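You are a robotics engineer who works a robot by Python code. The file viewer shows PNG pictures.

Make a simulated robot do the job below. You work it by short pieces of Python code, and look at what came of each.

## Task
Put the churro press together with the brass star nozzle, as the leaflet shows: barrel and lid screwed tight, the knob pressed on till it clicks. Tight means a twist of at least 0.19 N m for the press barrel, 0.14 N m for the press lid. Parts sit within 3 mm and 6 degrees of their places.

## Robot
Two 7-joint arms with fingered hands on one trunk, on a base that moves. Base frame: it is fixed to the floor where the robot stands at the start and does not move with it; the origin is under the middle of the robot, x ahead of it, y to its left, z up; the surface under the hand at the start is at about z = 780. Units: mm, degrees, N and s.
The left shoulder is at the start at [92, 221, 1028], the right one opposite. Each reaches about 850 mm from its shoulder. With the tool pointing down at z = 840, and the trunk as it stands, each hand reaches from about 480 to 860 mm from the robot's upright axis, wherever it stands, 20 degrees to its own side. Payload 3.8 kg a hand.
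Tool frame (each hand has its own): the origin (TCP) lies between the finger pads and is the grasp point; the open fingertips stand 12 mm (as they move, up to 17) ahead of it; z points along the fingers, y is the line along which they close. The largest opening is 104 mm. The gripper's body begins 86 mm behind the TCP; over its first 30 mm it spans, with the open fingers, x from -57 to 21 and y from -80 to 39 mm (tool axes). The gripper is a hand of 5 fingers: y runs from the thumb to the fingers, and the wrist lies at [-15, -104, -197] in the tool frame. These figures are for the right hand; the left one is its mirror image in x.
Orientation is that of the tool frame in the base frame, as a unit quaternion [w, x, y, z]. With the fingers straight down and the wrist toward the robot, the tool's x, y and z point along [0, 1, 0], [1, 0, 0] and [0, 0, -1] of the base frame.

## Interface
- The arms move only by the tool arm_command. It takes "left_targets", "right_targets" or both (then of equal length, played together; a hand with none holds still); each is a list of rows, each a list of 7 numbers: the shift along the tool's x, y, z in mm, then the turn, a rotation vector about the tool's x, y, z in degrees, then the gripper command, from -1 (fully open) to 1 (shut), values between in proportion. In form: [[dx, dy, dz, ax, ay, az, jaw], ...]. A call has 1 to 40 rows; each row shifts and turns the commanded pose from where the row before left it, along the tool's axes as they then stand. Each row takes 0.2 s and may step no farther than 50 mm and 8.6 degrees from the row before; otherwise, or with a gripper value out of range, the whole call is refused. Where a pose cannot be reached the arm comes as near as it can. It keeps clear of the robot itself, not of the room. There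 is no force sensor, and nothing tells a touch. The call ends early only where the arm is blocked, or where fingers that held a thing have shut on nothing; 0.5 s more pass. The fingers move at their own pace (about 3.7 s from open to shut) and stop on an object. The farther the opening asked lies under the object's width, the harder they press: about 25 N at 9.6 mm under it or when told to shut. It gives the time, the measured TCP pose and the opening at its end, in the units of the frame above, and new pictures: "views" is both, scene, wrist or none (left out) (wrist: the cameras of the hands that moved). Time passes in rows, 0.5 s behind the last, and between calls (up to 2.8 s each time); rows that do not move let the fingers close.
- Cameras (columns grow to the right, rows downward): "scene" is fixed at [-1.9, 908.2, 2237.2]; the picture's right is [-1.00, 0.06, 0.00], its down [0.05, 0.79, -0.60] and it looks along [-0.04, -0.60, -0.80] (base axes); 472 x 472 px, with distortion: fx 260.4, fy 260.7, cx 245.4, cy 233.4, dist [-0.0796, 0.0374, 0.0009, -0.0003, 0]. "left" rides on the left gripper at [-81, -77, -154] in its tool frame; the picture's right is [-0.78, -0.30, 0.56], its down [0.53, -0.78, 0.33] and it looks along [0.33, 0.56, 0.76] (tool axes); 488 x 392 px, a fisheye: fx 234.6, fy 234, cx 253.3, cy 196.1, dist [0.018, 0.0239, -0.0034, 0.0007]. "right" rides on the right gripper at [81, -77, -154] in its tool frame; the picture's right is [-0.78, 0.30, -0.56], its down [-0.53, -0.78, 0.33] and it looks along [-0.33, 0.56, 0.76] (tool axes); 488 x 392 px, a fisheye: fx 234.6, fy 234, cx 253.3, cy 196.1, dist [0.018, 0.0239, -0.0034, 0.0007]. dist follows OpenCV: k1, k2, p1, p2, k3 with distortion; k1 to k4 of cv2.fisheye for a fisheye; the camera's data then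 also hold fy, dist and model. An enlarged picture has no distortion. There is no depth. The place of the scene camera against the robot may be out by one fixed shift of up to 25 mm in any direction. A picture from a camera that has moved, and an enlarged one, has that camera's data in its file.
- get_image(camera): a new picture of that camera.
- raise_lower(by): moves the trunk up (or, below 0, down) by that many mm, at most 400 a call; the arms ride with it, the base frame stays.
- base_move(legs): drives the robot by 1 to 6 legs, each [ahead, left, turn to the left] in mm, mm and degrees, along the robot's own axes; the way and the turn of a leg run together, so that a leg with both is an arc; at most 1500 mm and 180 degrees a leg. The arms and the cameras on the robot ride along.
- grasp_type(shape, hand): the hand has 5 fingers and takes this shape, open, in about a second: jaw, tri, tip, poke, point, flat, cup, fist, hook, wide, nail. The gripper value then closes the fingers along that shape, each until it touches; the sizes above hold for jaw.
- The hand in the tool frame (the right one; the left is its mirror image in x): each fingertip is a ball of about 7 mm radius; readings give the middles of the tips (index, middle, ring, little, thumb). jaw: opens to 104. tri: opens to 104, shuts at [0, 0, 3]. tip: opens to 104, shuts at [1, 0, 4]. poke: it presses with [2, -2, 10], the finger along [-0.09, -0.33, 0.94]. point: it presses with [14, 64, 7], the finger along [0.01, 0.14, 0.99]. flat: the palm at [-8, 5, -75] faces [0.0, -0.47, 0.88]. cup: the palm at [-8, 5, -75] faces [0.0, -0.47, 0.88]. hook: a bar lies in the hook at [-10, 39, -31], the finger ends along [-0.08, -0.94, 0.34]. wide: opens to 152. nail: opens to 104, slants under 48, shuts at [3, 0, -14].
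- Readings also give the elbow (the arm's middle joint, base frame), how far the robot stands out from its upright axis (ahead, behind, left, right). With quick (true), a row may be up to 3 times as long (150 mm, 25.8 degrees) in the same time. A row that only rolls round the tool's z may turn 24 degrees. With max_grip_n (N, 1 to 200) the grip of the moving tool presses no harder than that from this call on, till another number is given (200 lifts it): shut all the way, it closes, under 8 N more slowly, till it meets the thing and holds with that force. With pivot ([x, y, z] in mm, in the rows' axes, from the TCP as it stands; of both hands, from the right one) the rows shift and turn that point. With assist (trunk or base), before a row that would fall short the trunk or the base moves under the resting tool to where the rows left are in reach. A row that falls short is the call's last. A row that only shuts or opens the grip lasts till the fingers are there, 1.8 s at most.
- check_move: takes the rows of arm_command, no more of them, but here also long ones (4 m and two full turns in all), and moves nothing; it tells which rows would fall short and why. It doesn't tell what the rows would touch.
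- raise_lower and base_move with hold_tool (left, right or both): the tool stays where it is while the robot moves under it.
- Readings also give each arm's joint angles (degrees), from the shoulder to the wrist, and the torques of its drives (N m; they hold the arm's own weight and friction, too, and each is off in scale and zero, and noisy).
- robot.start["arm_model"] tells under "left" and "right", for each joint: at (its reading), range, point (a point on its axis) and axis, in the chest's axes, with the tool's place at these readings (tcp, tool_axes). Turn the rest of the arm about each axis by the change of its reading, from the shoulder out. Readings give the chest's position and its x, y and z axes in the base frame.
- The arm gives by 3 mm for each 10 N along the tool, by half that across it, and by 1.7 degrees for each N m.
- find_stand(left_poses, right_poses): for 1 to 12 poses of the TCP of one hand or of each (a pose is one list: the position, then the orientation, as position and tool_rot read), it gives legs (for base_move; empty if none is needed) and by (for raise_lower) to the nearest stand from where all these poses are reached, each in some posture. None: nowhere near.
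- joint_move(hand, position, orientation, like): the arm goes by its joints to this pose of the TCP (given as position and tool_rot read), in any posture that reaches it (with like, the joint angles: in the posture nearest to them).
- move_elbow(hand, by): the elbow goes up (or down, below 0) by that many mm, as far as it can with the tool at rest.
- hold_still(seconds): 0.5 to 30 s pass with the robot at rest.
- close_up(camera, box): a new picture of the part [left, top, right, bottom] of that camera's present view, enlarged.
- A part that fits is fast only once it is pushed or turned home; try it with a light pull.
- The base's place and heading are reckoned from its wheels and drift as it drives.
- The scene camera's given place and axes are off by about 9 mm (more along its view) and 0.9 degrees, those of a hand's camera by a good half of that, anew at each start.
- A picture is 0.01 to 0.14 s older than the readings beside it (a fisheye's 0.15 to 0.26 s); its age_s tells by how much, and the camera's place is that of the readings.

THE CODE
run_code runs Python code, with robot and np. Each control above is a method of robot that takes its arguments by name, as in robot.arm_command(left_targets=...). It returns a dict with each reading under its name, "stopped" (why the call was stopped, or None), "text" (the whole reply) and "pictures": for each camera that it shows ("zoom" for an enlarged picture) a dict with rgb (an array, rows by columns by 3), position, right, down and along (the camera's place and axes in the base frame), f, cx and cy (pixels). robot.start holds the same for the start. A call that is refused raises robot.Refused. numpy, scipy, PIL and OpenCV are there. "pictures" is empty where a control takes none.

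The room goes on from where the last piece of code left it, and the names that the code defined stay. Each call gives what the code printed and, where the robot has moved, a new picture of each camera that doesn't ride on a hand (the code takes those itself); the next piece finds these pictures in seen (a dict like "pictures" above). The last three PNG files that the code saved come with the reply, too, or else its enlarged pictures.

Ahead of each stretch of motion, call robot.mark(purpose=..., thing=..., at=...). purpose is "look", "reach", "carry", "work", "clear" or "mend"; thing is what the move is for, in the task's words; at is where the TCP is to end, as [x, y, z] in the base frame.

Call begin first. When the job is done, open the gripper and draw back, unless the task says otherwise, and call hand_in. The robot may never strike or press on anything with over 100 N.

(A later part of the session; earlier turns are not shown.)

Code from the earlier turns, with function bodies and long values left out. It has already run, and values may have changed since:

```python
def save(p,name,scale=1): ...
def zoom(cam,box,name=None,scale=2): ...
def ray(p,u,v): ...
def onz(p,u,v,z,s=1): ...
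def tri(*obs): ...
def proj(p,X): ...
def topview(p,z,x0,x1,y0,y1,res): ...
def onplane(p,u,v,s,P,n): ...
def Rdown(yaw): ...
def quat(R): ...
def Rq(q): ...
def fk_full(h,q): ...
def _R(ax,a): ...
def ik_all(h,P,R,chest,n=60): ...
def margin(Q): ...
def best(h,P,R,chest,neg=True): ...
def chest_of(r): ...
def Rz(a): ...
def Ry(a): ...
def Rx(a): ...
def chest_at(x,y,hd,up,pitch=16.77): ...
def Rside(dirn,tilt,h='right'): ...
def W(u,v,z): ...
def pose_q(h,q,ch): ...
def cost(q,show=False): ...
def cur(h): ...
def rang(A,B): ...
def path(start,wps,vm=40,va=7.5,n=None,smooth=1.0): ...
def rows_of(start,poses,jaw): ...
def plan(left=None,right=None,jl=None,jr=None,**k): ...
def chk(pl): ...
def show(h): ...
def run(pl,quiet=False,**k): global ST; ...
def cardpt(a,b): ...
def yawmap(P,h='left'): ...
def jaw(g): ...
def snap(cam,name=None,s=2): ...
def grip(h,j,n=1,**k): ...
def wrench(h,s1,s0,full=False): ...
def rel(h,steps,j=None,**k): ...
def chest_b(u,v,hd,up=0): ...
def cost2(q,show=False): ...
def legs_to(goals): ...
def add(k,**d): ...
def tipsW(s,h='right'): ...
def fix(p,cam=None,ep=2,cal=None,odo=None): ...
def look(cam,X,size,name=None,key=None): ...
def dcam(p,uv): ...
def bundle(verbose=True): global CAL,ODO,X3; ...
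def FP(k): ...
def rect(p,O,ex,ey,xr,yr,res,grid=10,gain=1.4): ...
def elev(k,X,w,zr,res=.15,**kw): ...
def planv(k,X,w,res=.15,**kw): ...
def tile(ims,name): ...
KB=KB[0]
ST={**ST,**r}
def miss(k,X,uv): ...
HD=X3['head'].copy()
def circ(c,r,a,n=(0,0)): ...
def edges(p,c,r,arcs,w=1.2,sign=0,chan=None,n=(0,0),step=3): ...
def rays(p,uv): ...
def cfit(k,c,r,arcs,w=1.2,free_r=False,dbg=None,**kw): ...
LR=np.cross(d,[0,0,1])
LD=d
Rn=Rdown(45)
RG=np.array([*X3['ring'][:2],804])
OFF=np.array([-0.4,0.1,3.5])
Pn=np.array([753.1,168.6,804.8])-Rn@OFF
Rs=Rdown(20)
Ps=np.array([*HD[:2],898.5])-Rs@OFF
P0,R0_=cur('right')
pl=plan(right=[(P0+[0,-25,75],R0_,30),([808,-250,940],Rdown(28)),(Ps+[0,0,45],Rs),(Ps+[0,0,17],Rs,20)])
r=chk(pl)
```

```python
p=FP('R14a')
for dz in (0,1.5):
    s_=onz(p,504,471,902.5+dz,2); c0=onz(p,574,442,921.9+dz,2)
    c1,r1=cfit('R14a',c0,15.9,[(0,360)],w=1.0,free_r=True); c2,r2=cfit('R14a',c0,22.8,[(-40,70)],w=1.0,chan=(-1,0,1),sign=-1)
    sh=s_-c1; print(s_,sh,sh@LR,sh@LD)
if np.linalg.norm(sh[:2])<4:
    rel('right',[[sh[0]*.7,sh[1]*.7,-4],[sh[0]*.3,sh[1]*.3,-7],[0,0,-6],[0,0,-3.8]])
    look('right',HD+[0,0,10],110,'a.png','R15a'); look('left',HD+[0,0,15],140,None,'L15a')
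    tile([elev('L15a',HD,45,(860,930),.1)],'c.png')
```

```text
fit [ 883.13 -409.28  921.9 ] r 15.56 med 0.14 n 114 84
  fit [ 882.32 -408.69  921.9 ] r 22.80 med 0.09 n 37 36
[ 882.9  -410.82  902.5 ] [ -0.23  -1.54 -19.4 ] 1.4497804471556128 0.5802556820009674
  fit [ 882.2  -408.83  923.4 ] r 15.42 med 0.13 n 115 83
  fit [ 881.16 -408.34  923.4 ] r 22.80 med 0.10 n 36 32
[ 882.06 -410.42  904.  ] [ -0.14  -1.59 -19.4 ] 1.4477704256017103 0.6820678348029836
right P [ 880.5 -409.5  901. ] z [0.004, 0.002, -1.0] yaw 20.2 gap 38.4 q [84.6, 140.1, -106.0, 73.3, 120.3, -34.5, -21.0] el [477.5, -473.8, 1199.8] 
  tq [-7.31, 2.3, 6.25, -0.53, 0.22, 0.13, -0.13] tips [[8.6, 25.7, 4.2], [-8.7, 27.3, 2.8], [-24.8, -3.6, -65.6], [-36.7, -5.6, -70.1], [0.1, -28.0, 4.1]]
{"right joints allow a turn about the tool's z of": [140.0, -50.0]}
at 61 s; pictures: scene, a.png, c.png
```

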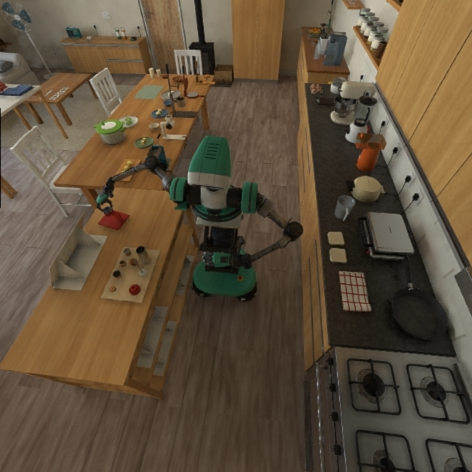

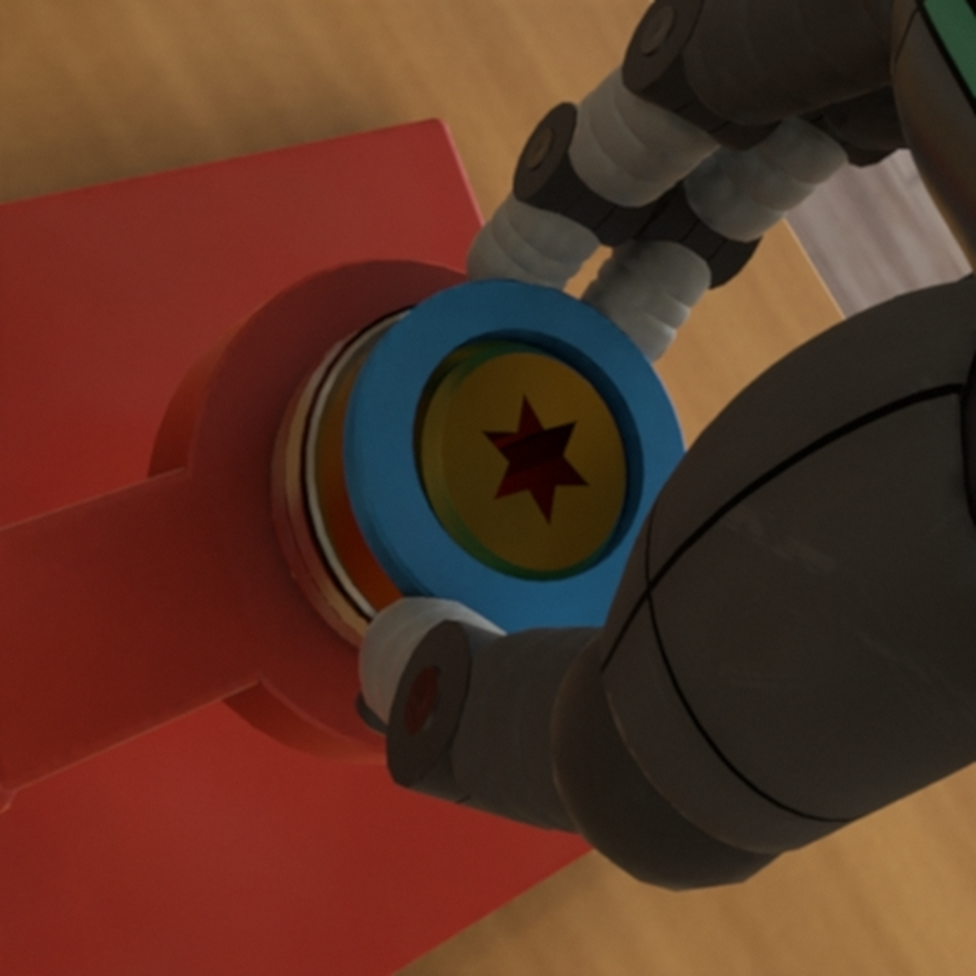

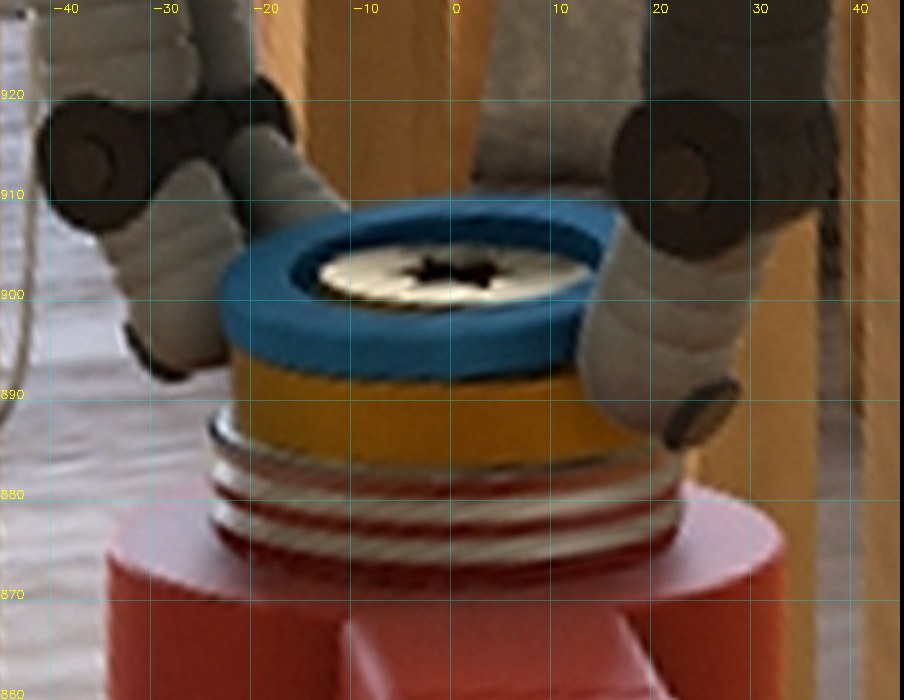

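```python
rel('right',[[0.75,-0.6,0]])
look('right',HD+[0,0,10],110,'b.png','R16b')
robot.mark(purpose='clear',thing='blue sealing ring',at=cur('right')[0].round().tolist())
grip('right',jaw(60))
look('right',HD+[0,0,10],110,'a.png','R16a'); look('left',HD+[0,0,15],140,None,'L16a')
tile([elev('L16a',HD,45,(860,930),.1)],'c.png')
```

```text
right P [ 881.6 -410.7  900.6] z [-0.002, 0.004, -1.0] yaw 20.4 gap 38.1 q [84.8, 140.0, -106.1, 73.1, 120.4, -34.6, -21.2] el [475.1, -474.1, 1198.6] 
  tq [-6.88, 3.11, 6.4, -1.71, -0.03, 0.27, -0.21] tips [[8.7, 24.9, 4.7], [-8.7, 27.3, 2.8], [-24.8, -3.6, -65.6], [-36.7, -5.6, -70.1], [0.1, -28.0, 4.1]]
{"right joints allow a turn about the tool's z of": [140.0, -50.0]}
right P [ 882.1 -410.2  899.2] z [-0.0, 0.003, -1.0] yaw 20.4 gap 61.3 q [84.9, 140.0, -106.2, 73.0, 120.3, -34.6, -21.2] el [476.3, -475.1, 1199.4] 
  tq [-7.22, 3.03, 8.02, -1.39, 0.2, 0.68, -0.12] tips [[8.7, 36.8, 4.1], [-8.5, 35.5, 4.3], [-25.1, -6.3, -56.5], [-37.3, -7.9, -62.7], [-0.4, -39.2, 3.1]]
{"right joints allow a turn about the tool's z of": [140.0, -50.0]}
at 63 s; pictures: scene, b.png, a.png, c.png
```

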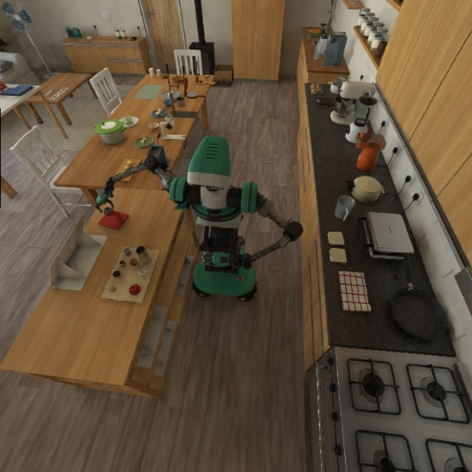

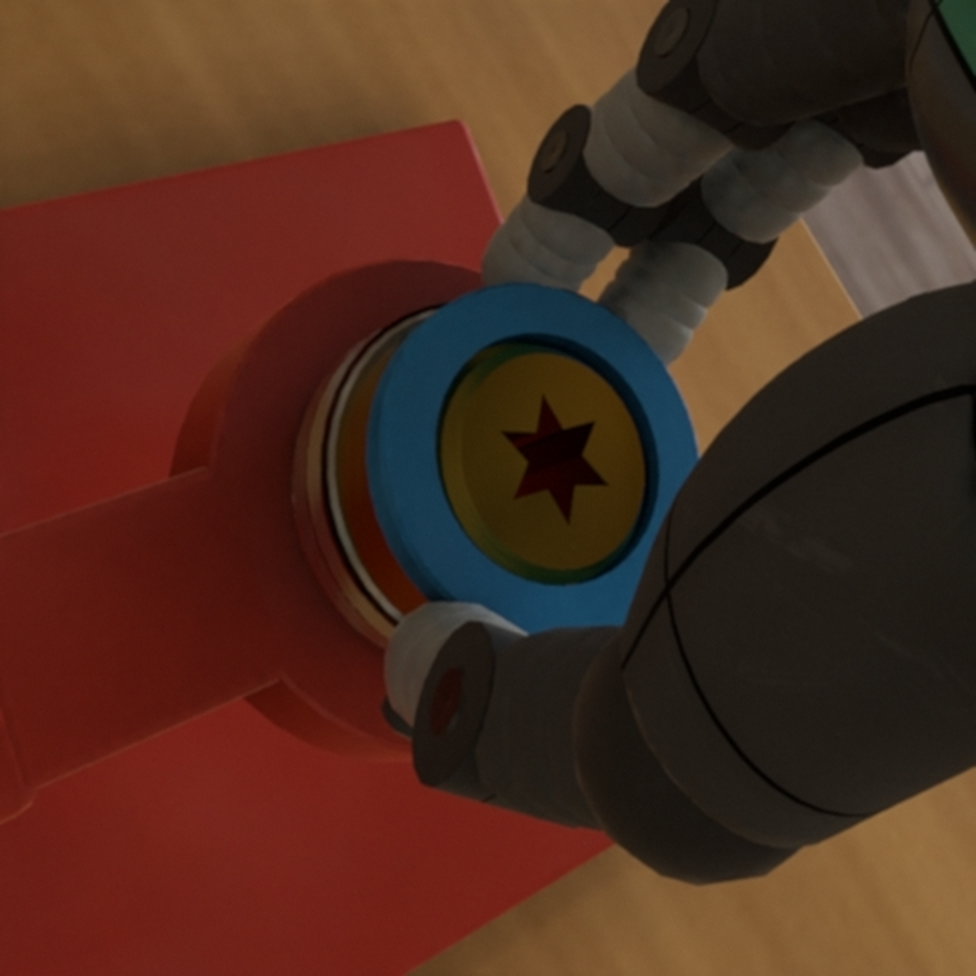

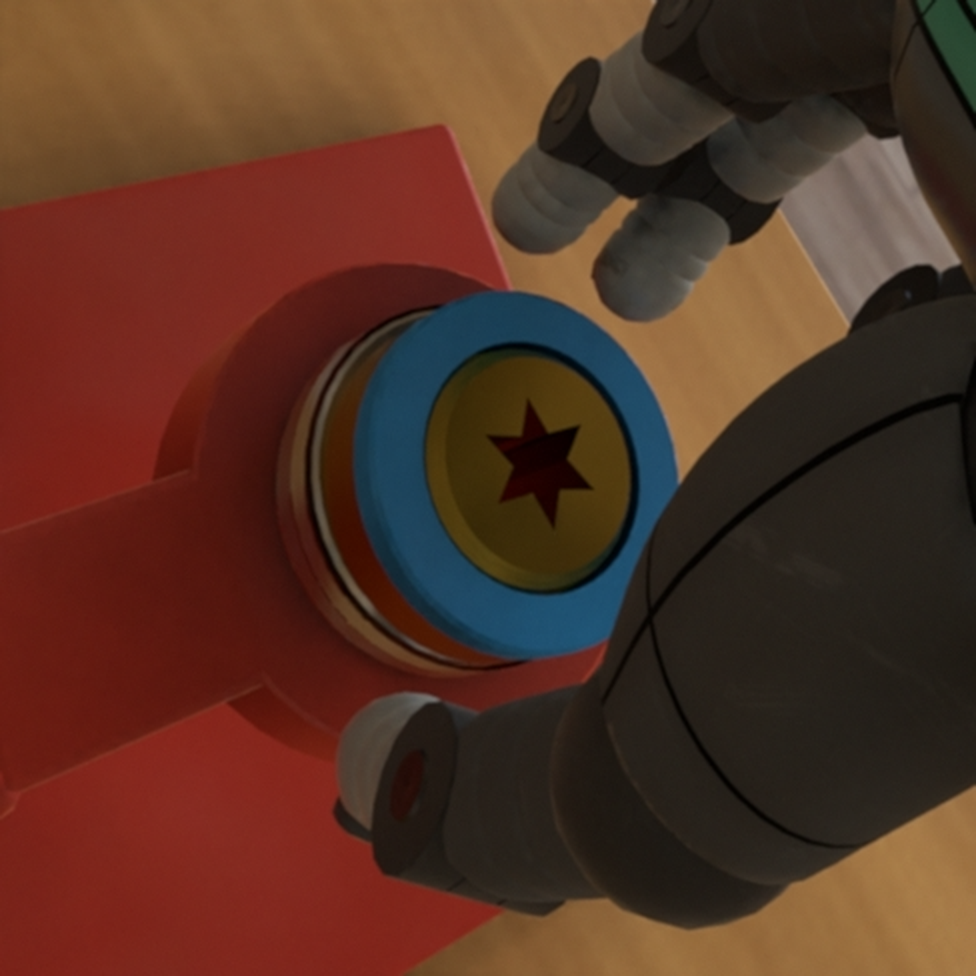

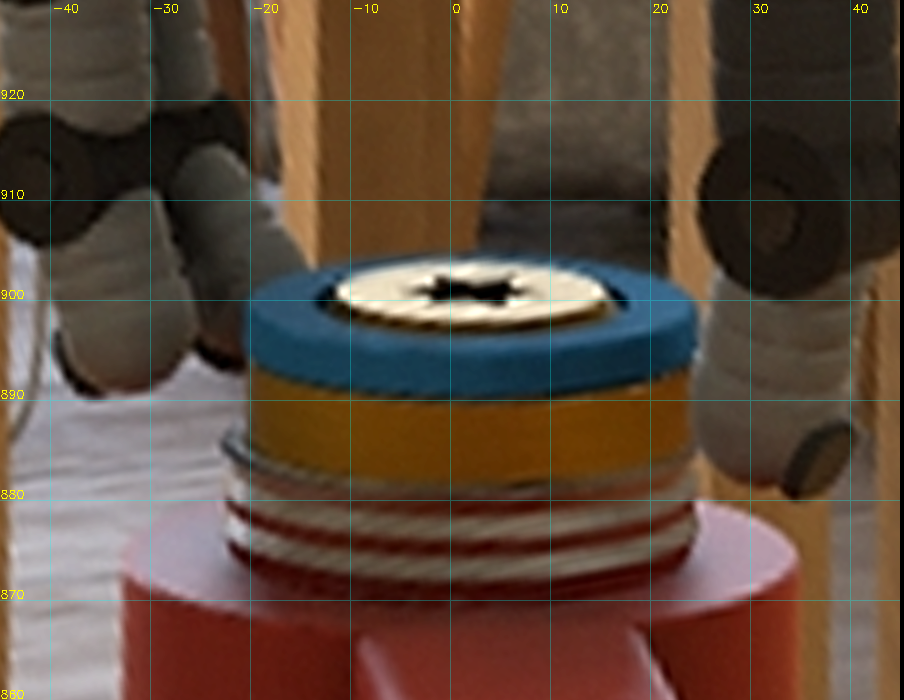

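```python
ch=chest_of(ST); BC=np.array([*X3['barrel'][:2],906]); print(yawmap(BC,'right'))
P0,R0_=cur('right')
for yb in (45,60,75,90,105,120):
    Rn=Rdown(yb); Pn=BC-Rn@OFF
    wp=[(P0+[0,0,35],R0_,18),([790,-230,950],Rdown(35)),([680,-80,965],Rdown((35+yb)/2+5)),(Pn+[0,0,60],Rn),(Pn,Rn,25)]
    pl=plan(right=wp); r=robot.check_move(**pl); m=best('right',Pn,Rn,ch); print(yb,len(pl['right_targets']),round(m[0]),m[1],r['text'].split('\n')[0][:140])
```

```text
######++++#++|...++#######
45 19 -1 [-16.52  18.86  42.36 145.14  24.76 -96.82  19.68] right hand would fall short: row 16 (row 16: joint 4 at its end (1 is at the shoulder); short by 16.0 mm and 0.0 degrees; the last pose is i
60 19 1 [-37.89  34.64  52.32 142.51  47.62 -78.62  20.86] every row is in reach
75 19 6 [-25.85  27.12  52.32 138.35  54.9  -85.77  -4.06] every row is in reach
90 19 11 [-38.64  37.55  57.31 133.15  72.54 -75.22 -14.85] every row is in reach
105 21 17 [-37.48  41.15  57.31 127.36  82.96 -78.06 -31.07] every row is in reach
120 23 23 [-39.79  47.53  57.31 121.41  93.51 -79.56 -45.85] every row is in reach
at 63 s; pictures: scene
```

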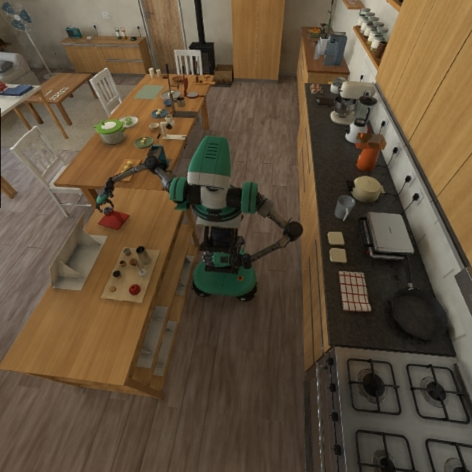

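```python
Rn=Rdown(90); Pn=BC-Rn@OFF
wp=[(P0+[0,0,35],R0_,18),([790,-230,950],Rdown(35)),([680,-80,970],Rdown(67)),(Pn+[10,-5,62],Rn),(Pn+[0,0,38],Rn,25)]
pl=plan(right=wp,jr=jaw(74)); r=chk(pl)
robot.mark(purpose='reach',thing='press barrel',at=Pn.round().tolist())
if 'every row' in r['text']:
    run(pl); print(Pn+[0,0,38])
    look('right',BC+[0,0,-10],190,'a.png','R17a'); look('left',BC+[0,0,-10],260,'b.png','L17a')
    tile([elev('L17a',BC,60,(880,1000),.15),planv('R17a',X3['barrel'],45,.11)],'c.png')
```

```text
{'right_targets': 18} every row is in reach
right P [570.9 -17.6 946.8] z [-0.002, 0.002, -1.0] yaw 89.8 gap 75.3 q [64.9, 131.8, -75.6, 134.0, 107.0, -31.6, -13.4] el [513.0, -422.6, 1263.8] 
  tq [0.6, 5.61, 6.96, -0.26, 0.11, 0.78, -0.08] tips [[8.1, 44.2, 4.0], [-9.0, 43.9, 4.6], [-24.8, -6.8, -56.5], [-35.6, -8.5, -61.8], [-0.1, -44.8, 2.7]]
{"right joints allow a turn about the tool's z of": [10.0, -140.0]}
[569.32 -18.92 947.5 ]
at 67 s; pictures: scene, a.png, b.png, c.png
```

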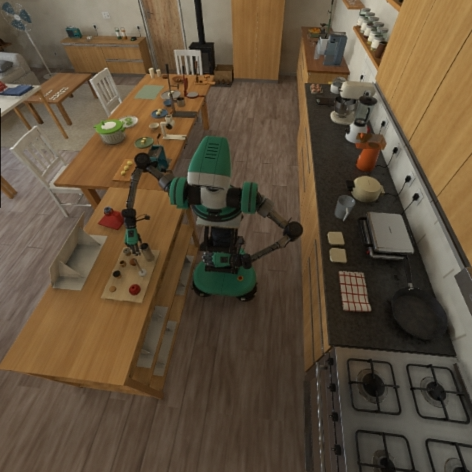

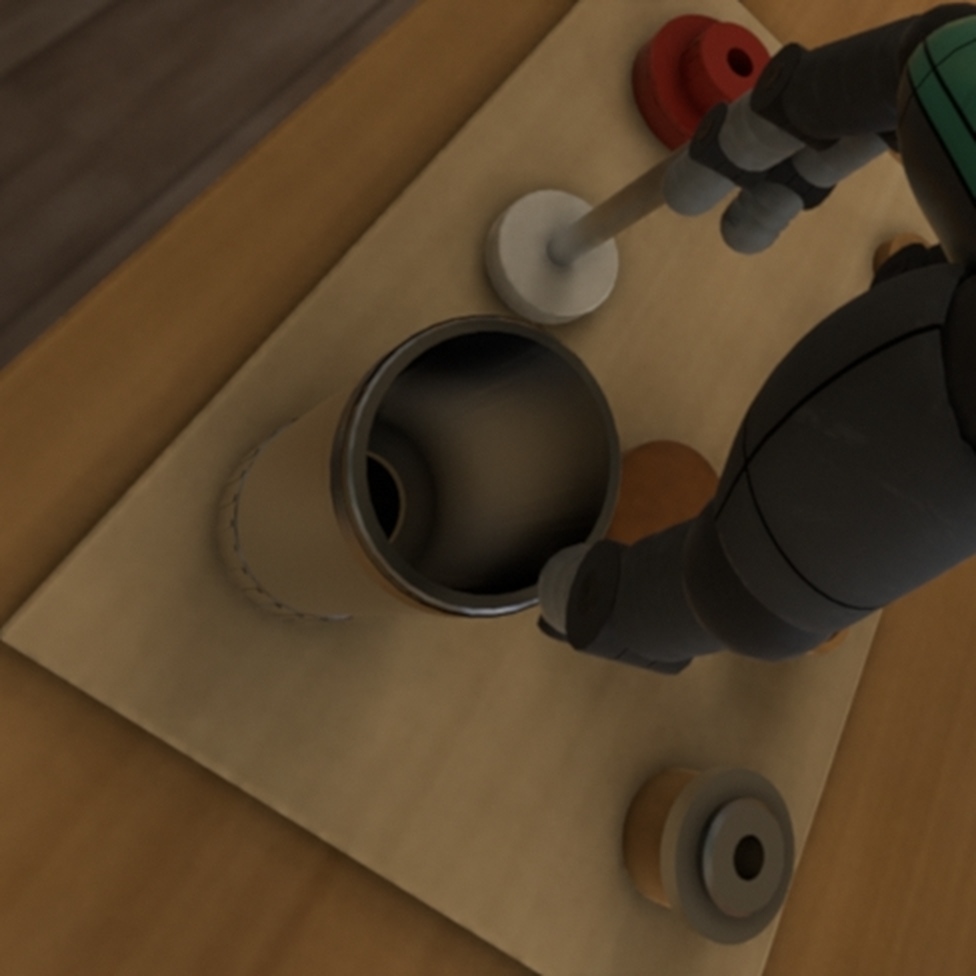

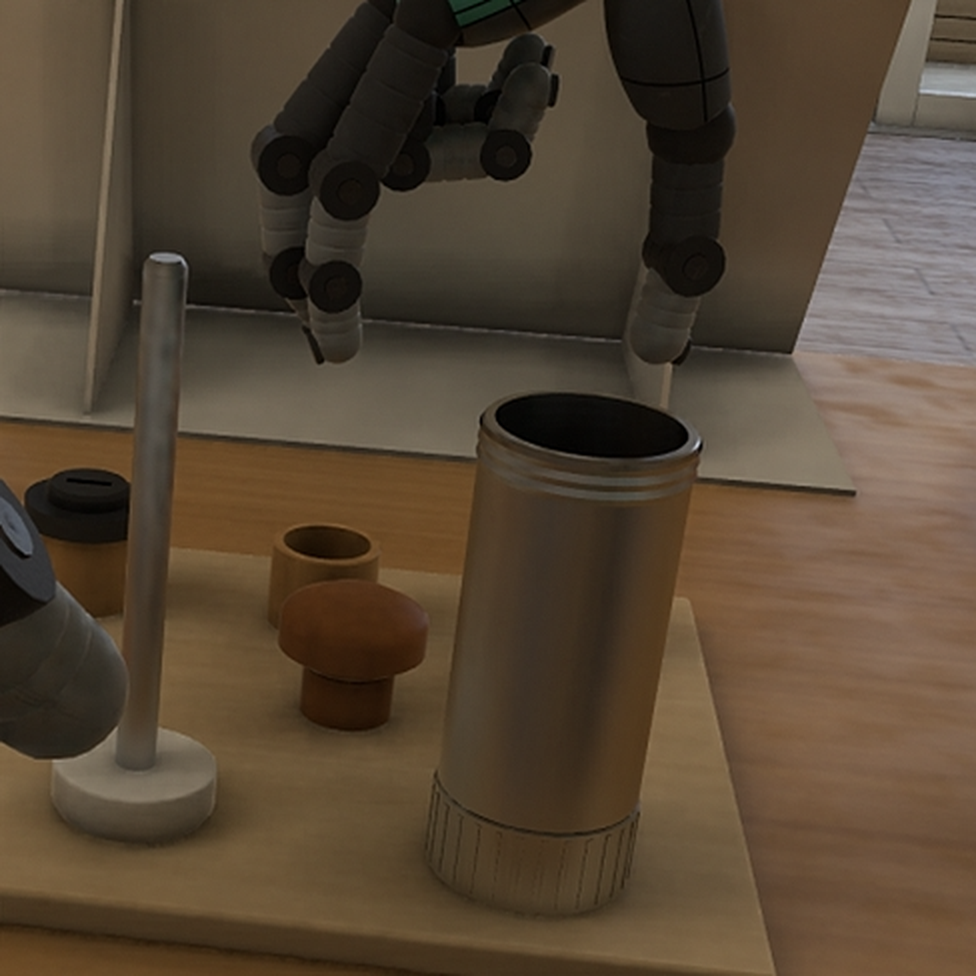

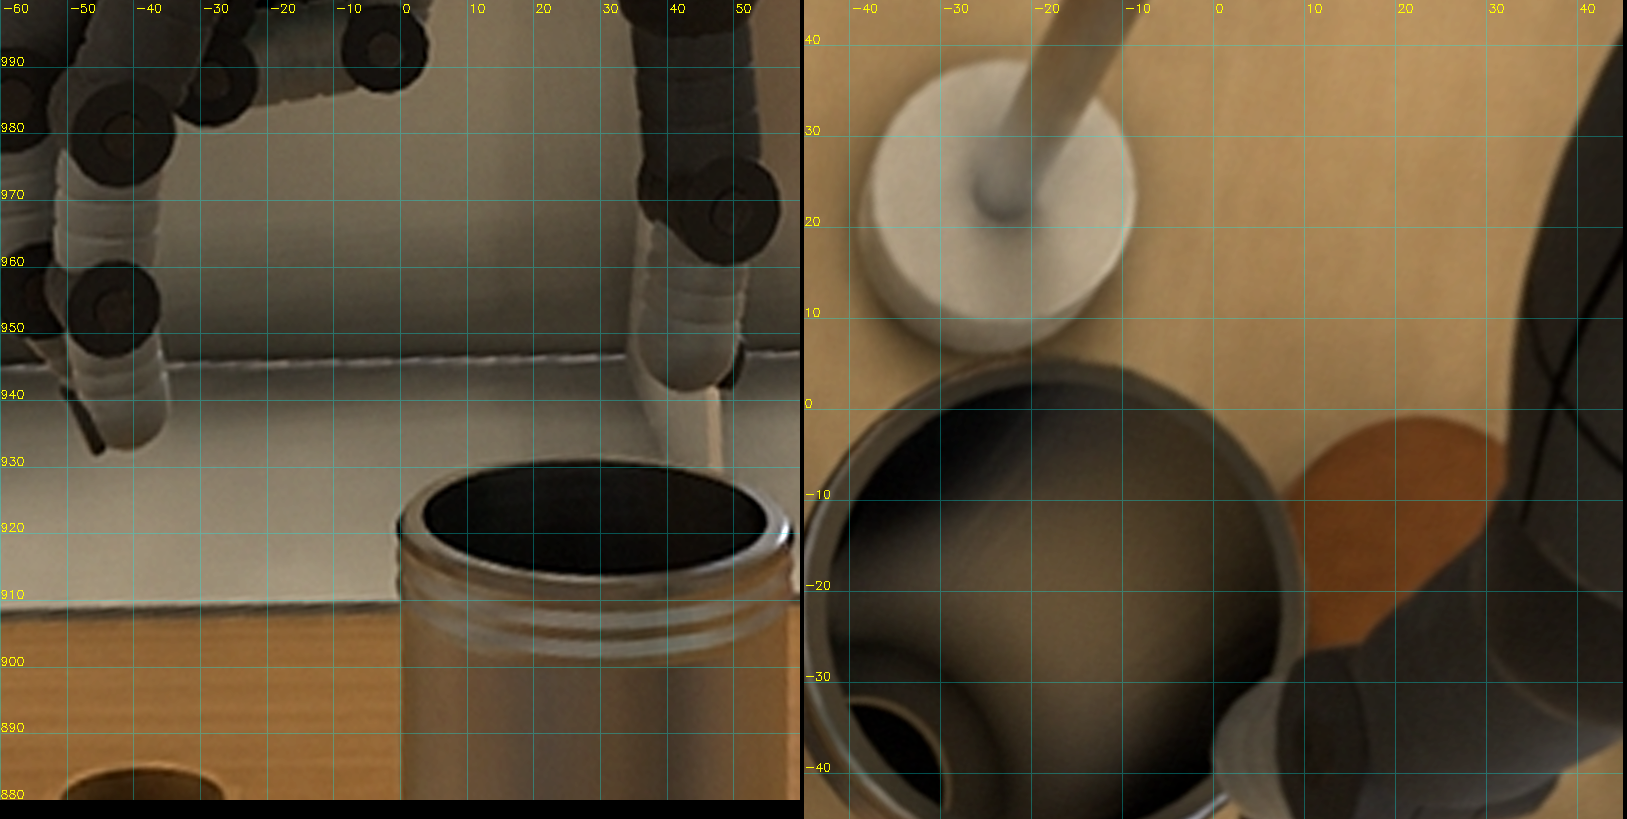

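```python
c,r_=cfit('R17a',X3['barrel']+[-17.5,-22,0],25.1,[(0,300)],w=1.2,free_r=True)
print('left view',tri((FP('L17a'),591,423,2),(FP('R17a'),*(proj(FP('R17a'),c)[0]*2+.5),2)))
print('rod',miss('L17a',X3['rod'],(164,259)),'lid',miss('R17a',X3['lid'],(740,61)),'steel',miss('R17a',X3['steel'],(749,858)),'BNR',miss('R17a',X3['BNR'],(1,637)),'cNR',miss('L17a',X3['cNR'],(855,492)))
tile([elev('L17a',KB,35,(780,850),.1)],'c.png')
Pn=np.array([c[0],c[1],906])-Rn@OFF; P0,R0_=cur('right')
pl=plan(right=[(Pn+[0,0,38],Rn,14),(Pn,Rn,14)],smooth=.5,jr=jaw(74)); chk(pl); print(np.array(pl['right_targets']))
```

```text
fit [552.23 -40.84 927.4 ] r 25.04 med 0.05 n 99 98
left view (array([551.36, -42.41, 927.85]), [1.5, 1.5])
rod [-0.19 -0.6  -0.52] lid [-0.54  0.53  0.3 ] steel [-1.19  1.66 -0.87] BNR [-0.49  1.55 -0.02] cNR [-0.86 -1.19 -0.96]
{'right_targets': 7} every row is in reach
[[ 3.18 -3.92 -0.12  0.02 -0.02 -0.04 -0.42]
 [ 6.36 -7.84 -0.24  0.04 -0.04 -0.08 -0.42]
 [ 7.36 -9.05  0.68  0.04 -0.04 -0.09 -0.42]
 [ 2.11 -2.59  9.2   0.01 -0.01 -0.03 -0.42]
 [ 0.    0.   12.62  0.    0.    0.   -0.42]
 [ 0.    0.   10.1   0.    0.    0.   -0.42]
 [ 0.    0.    5.05  0.    0.    0.   -0.42]]
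at 67 s; pictures: scene, c.png
```

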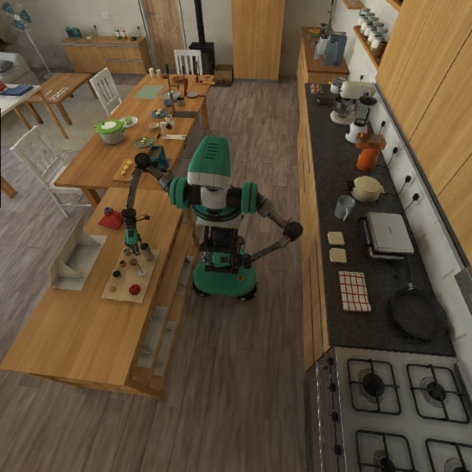

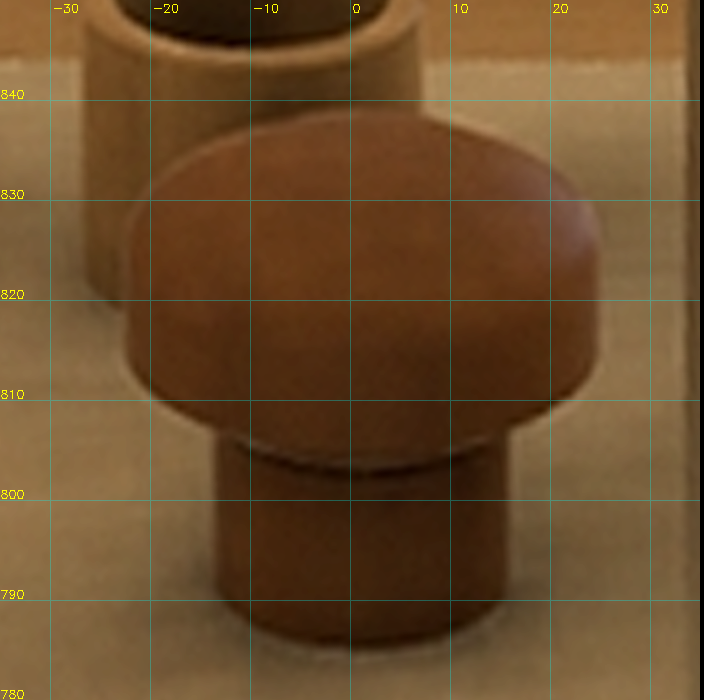

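```python
robot.mark(purpose='reach',thing='press barrel',at=Pn.round().tolist())
run(pl)
look('right',Pn+[0,0,-20],190,'a.png','R18a'); look('left',Pn+[0,0,-30],240,'b.png','L18a')
P,R=cur('right'); c,r_=cfit('R18a',[*P[:2],927.4],25.05,[(90,250)],w=2.0,free_r=True); print(R.T@(c-P))
```

```text
right P [552.6 -41.  909. ] z [-0.002, -0.006, -1.0] yaw 89.7 gap 75.3 q [61.9, 133.9, -82.8, 138.2, 100.6, -23.4, -11.9] el [509.7, -425.3, 1272.4] 
  tq [-0.49, 5.68, 6.59, 0.39, 0.03, 0.79, -0.1] tips [[8.1, 44.2, 4.0], [-9.0, 43.9, 4.6], [-24.8, -6.8, -56.5], [-35.6, -8.5, -61.8], [-0.1, -44.8, 2.7]]
{"right joints allow a turn about the tool's z of": [0.0, -170.0]}
  fit [550.1  -41.45 927.4 ] r 24.75 med 0.16 n 32 19
[  2.53  -0.58 -18.39]
at 69 s; pictures: scene, a.png, b.png
```

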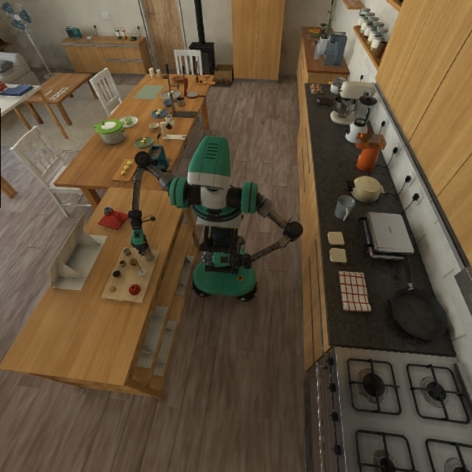

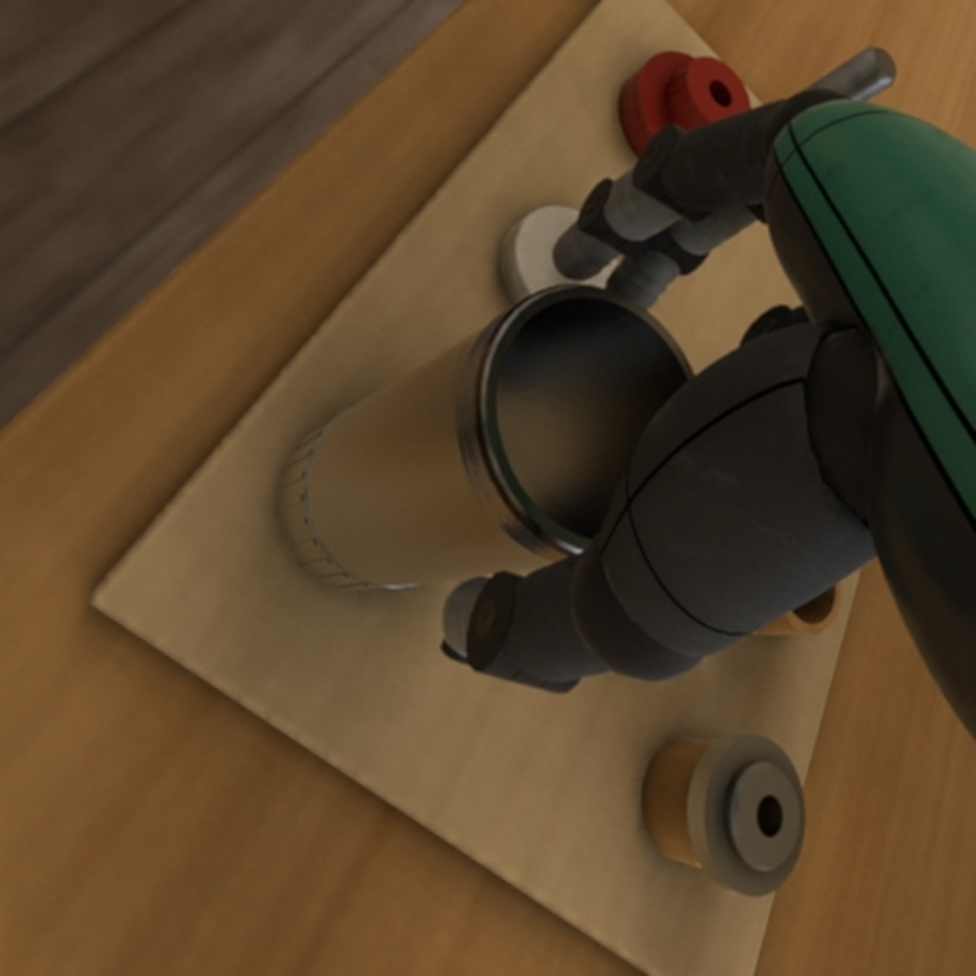

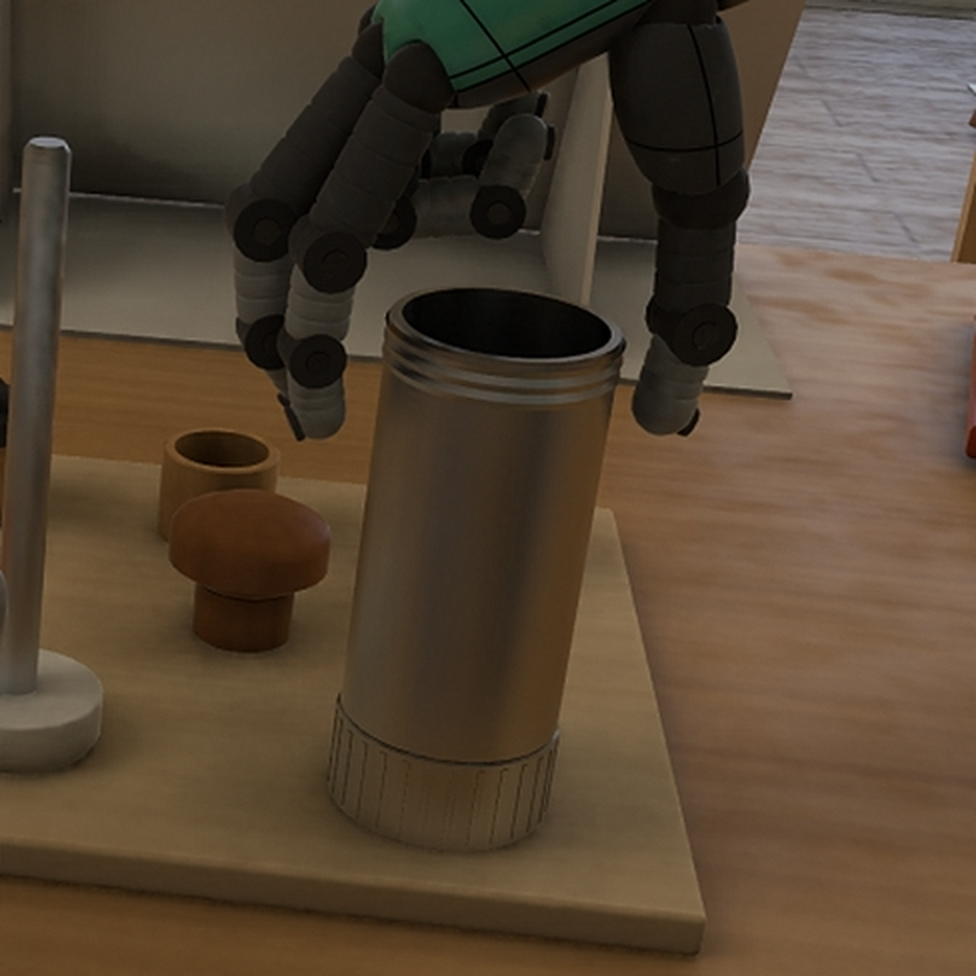

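```python
tile([planv('R18a',[*P[:2],927.4],40,.1,gain=2),planv('R18a',[*P[:2],816],40,.1,gain=2)],'c.png')
cfit('R18a',[551,-41.5,927.4],25.05,[(30,110),(170,290)],w=1.2,free_r=True)
print('lid',miss('R18a',X3['lid'],(721,92)),'steel',miss('R18a',X3['steel'],(769,817)),'BNR',miss('R18a',X3['BNR'],(92,601)))
```

```text
fit [549.79 -40.82 927.4 ] r 24.73 med 0.35 n 43 18
lid [-0.08 -0.96 -1.23] steel [-0.79 -2.37 -1.07] BNR [-1.45 -2.85 -0.28]
at 69 s; pictures: c.png
```

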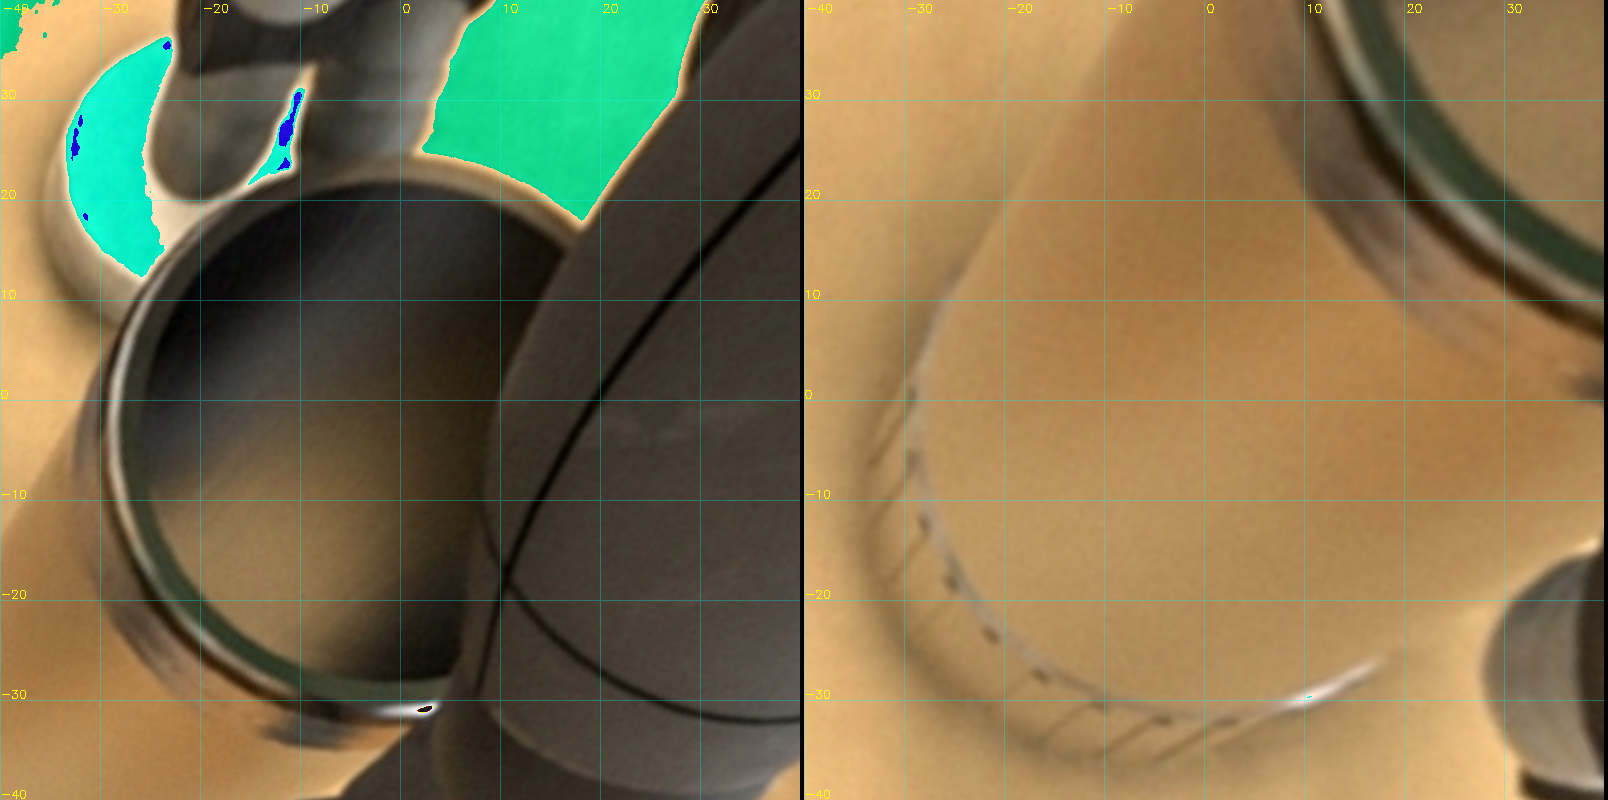

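```python
rel('right',[[-0.8,-2.5,0]],j=jaw(66))
grip('right',1,max_grip_n=15)
look('right',Pn+[0,0,-20],190,'a.png','R19a'); look('left',Pn+[0,0,-30],240,None,'L19a')
P,R=cur('right')
tile([elev('L19a',P,50,(775,960),.2),planv('R19a',[*P[:2],927.4],40,.12),planv('R19a',[*P[:2],816],40,.12)],'c.png')
```

```text
right P [551.3 -43.6 910.2] z [-0.0, -0.008, -1.0] yaw 89.5 gap 67.9 q [62.1, 134.4, -83.1, 138.4, 101.0, -23.5, -12.6] el [505.3, -423.8, 1275.3] 
  tq [0.2, 5.46, 6.53, 0.28, 0.09, 0.65, -0.13] tips [[8.3, 41.1, 3.6], [-7.9, 39.5, 4.4], [-24.8, -6.8, -56.5], [-35.6, -8.5, -61.8], [-0.6, -40.3, 3.2]]
{"right joints allow a turn about the tool's z of": [0.0, -170.0]}
right P [551.3 -43.4 909.9] z [-0.0, -0.008, -1.0] yaw 89.5 gap 47.1 q [62.1, 134.3, -83.0, 138.4, 100.9, -23.5, -12.5] el [506.4, -424.3, 1271.8] 
  tq [-0.16, 5.31, 6.69, -0.07, 0.11, 0.7, -0.13] tips [[8.1, 28.9, 4.0], [-9.1, 31.0, 3.7], [-24.9, -7.1, -59.8], [-35.7, -6.9, -65.6], [-0.3, -32.7, 3.9]]
{"right joints allow a turn about the tool's z of": [0.0, -170.0]}
at 72 s; pictures: scene, a.png, c.png
```

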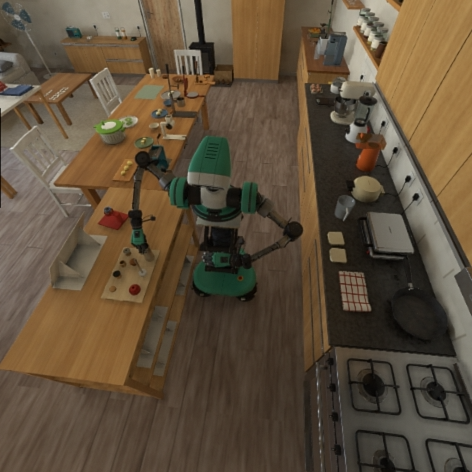

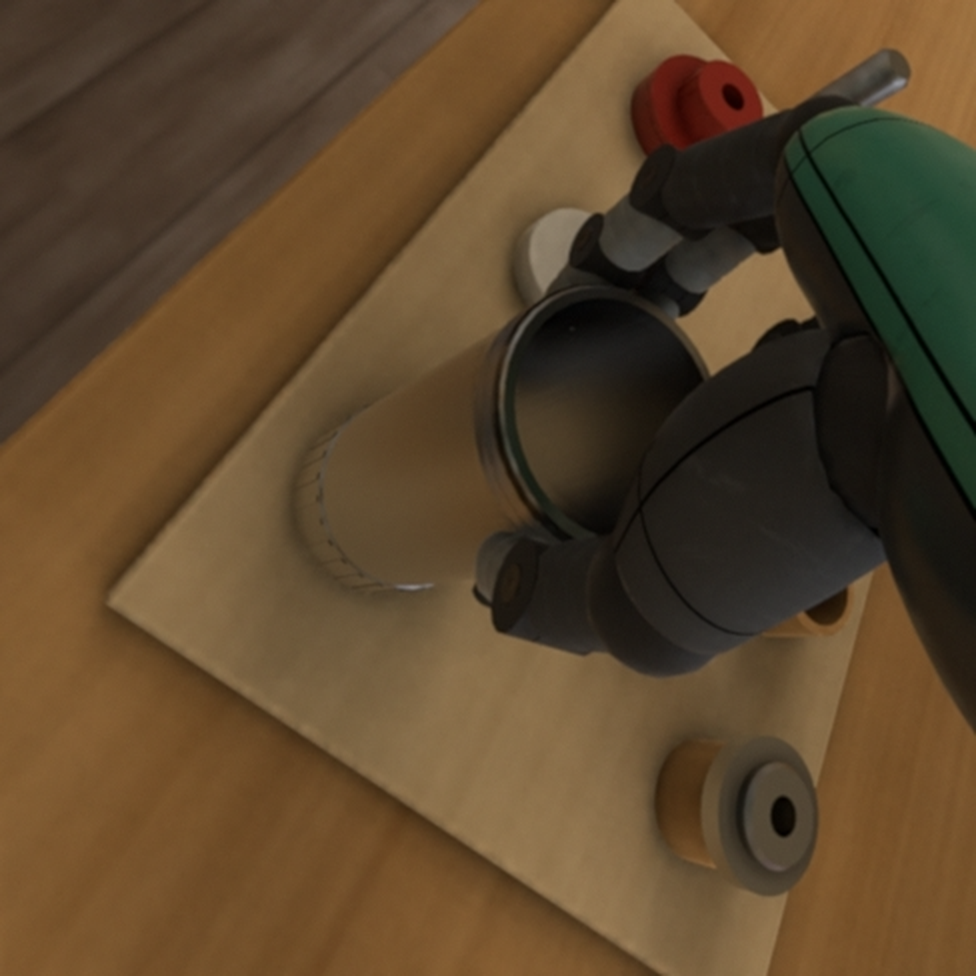

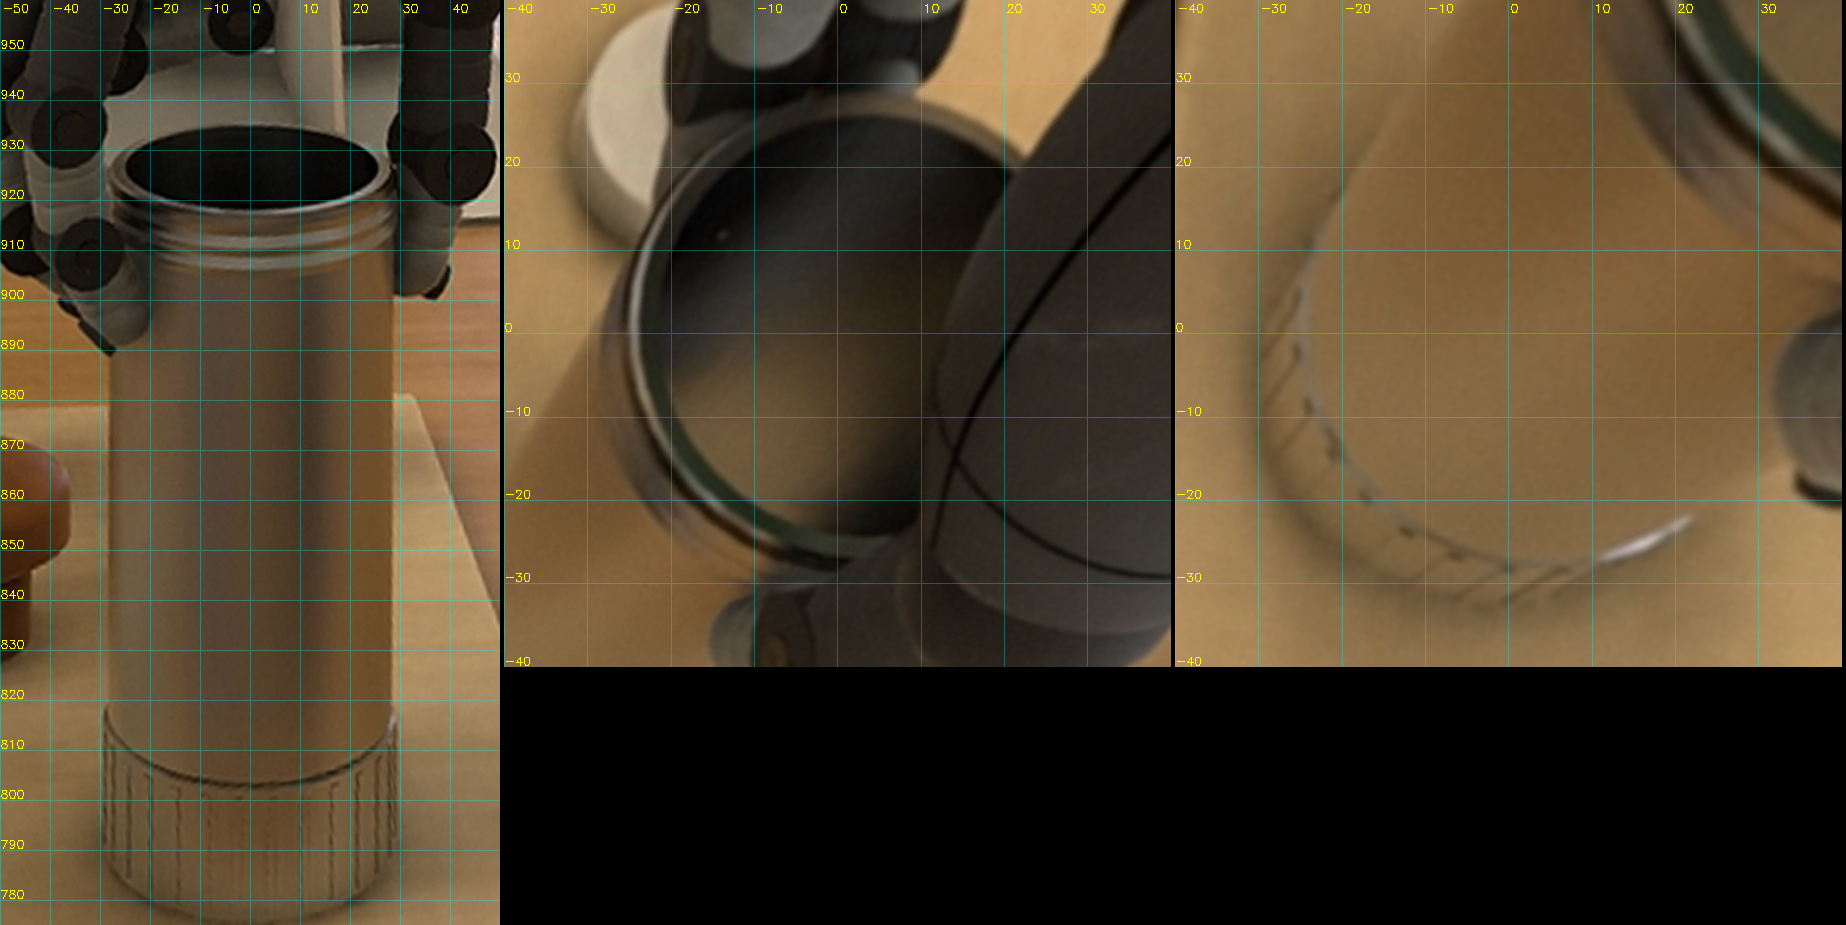

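```python
P0,R0_=cur('right'); OB=np.array([-4,1,0.]); HA=np.array([881.3,-409,0])
def arc(C,z0,z1,y0,y1,off,n=None):
    n=n or int(abs(y1-y0)/20)+1
    return [(np.array([*C[:2],z0+(z1-z0)*t])-Rdown(y0+(y1-y0)*t)@off,Rdown(y0+(y1-y0)*t)) for t in np.linspace(0,1,n+1)[1:]]
for ys in (60,50,40):
    Rs=Rdown(ys); Ps=HA+[0,0,1031]-Rs@OB
    wp=[(P0+[0,0,30],R0_,15),([620,-90,1005],Rdown(78)),([790,-250,1045],Rdown(55)),(Ps+[0,0,14],Rs),(Ps,Rs,14)]
    poses=path(cur('right'),wp)+[(Ps-[0,0,30],Rs)]+arc(HA,1001,998,ys,-130,OB,(ys+130)//10)
    r=robot.check_move(right_targets=rows_of(cur('right'),poses[:40],1)); print(ys,len(path(cur('right'),wp)),len(poses),r['text'].split('\n')[0][:200])
```

```text
60 18 38 right hand would fall short: row 38 (row 38: the arm is stretched; short by 3.0 mm and 7.0 degrees; no clear posture reaches the last pose from here; it does with the base -71.0 mm ahead and -71.0 to 
50 18 37 right hand would fall short: row 37 (row 37: the arm is stretched; short by 2.0 mm and 7.0 degrees; no clear posture reaches the last pose from here; it does with the base -71.0 mm ahead and -71.0 to 
40 18 36 right hand would fall short: row 36 (row 36: the arm is stretched; short by 2.0 mm and 7.0 degrees; no clear posture reaches the last pose from here; it does with the base -71.0 mm ahead and -71.0 to
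at 72 s; pictures: scene
```

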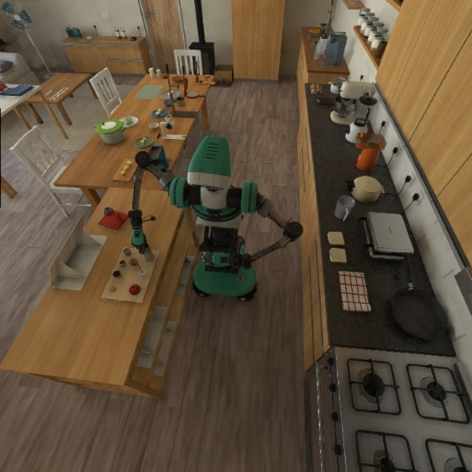

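```python
Rs=Rz(50-89.5)@R0_; Ps=HA+[0,0,1031]-Rs@OB
wp=[(P0+[0,0,30],R0_,15),([620,-90,1005],Rz(-12)@R0_),([790,-250,1045],Rz(-33)@R0_),(Ps+[0,0,14],Rs),(Ps,Rs,14)]
robot.mark(purpose='carry',thing='press barrel',at=(Ps-[0,0,33]).round().tolist())
run(plan(right=wp,vm=35)); print(Ps)
look('right',HD+[0,0,70],190,'a.png','R20a'); look('left',HD+[0,0,70],240,None,'L20a'); look('scene',HD+[0,0,70],260,'b.png','S20')
tile([elev('L20a',HD,50,(860,1070),.2),elev('S20',HD,50,(860,1070),.2),planv('R20a',HD,50,.14)],'c.png')
```

```text
right P [ 879.7 -405.9 1030.2] z [-0.005, -0.002, -1.0] yaw 50.5 gap 46.3 q [99.6, 132.9, -74.9, 53.8, 107.1, -79.5, -51.8] el [501.3, -456.5, 1162.2] 
  tq [-6.73, -0.59, 8.4, 2.76, 0.82, 0.67, -0.05] tips [[8.1, 28.9, 4.0], [-9.1, 31.0, 3.7], [-26.3, -3.5, -66.5], [-36.9, -6.2, -70.8], [1.0, -34.1, 3.4]]
{"right joints allow a turn about the tool's z of": [170.0, -20.0]}
[ 877.59 -407.2  1031.01]
at 76 s; pictures: scene, a.png, b.png, c.png
```

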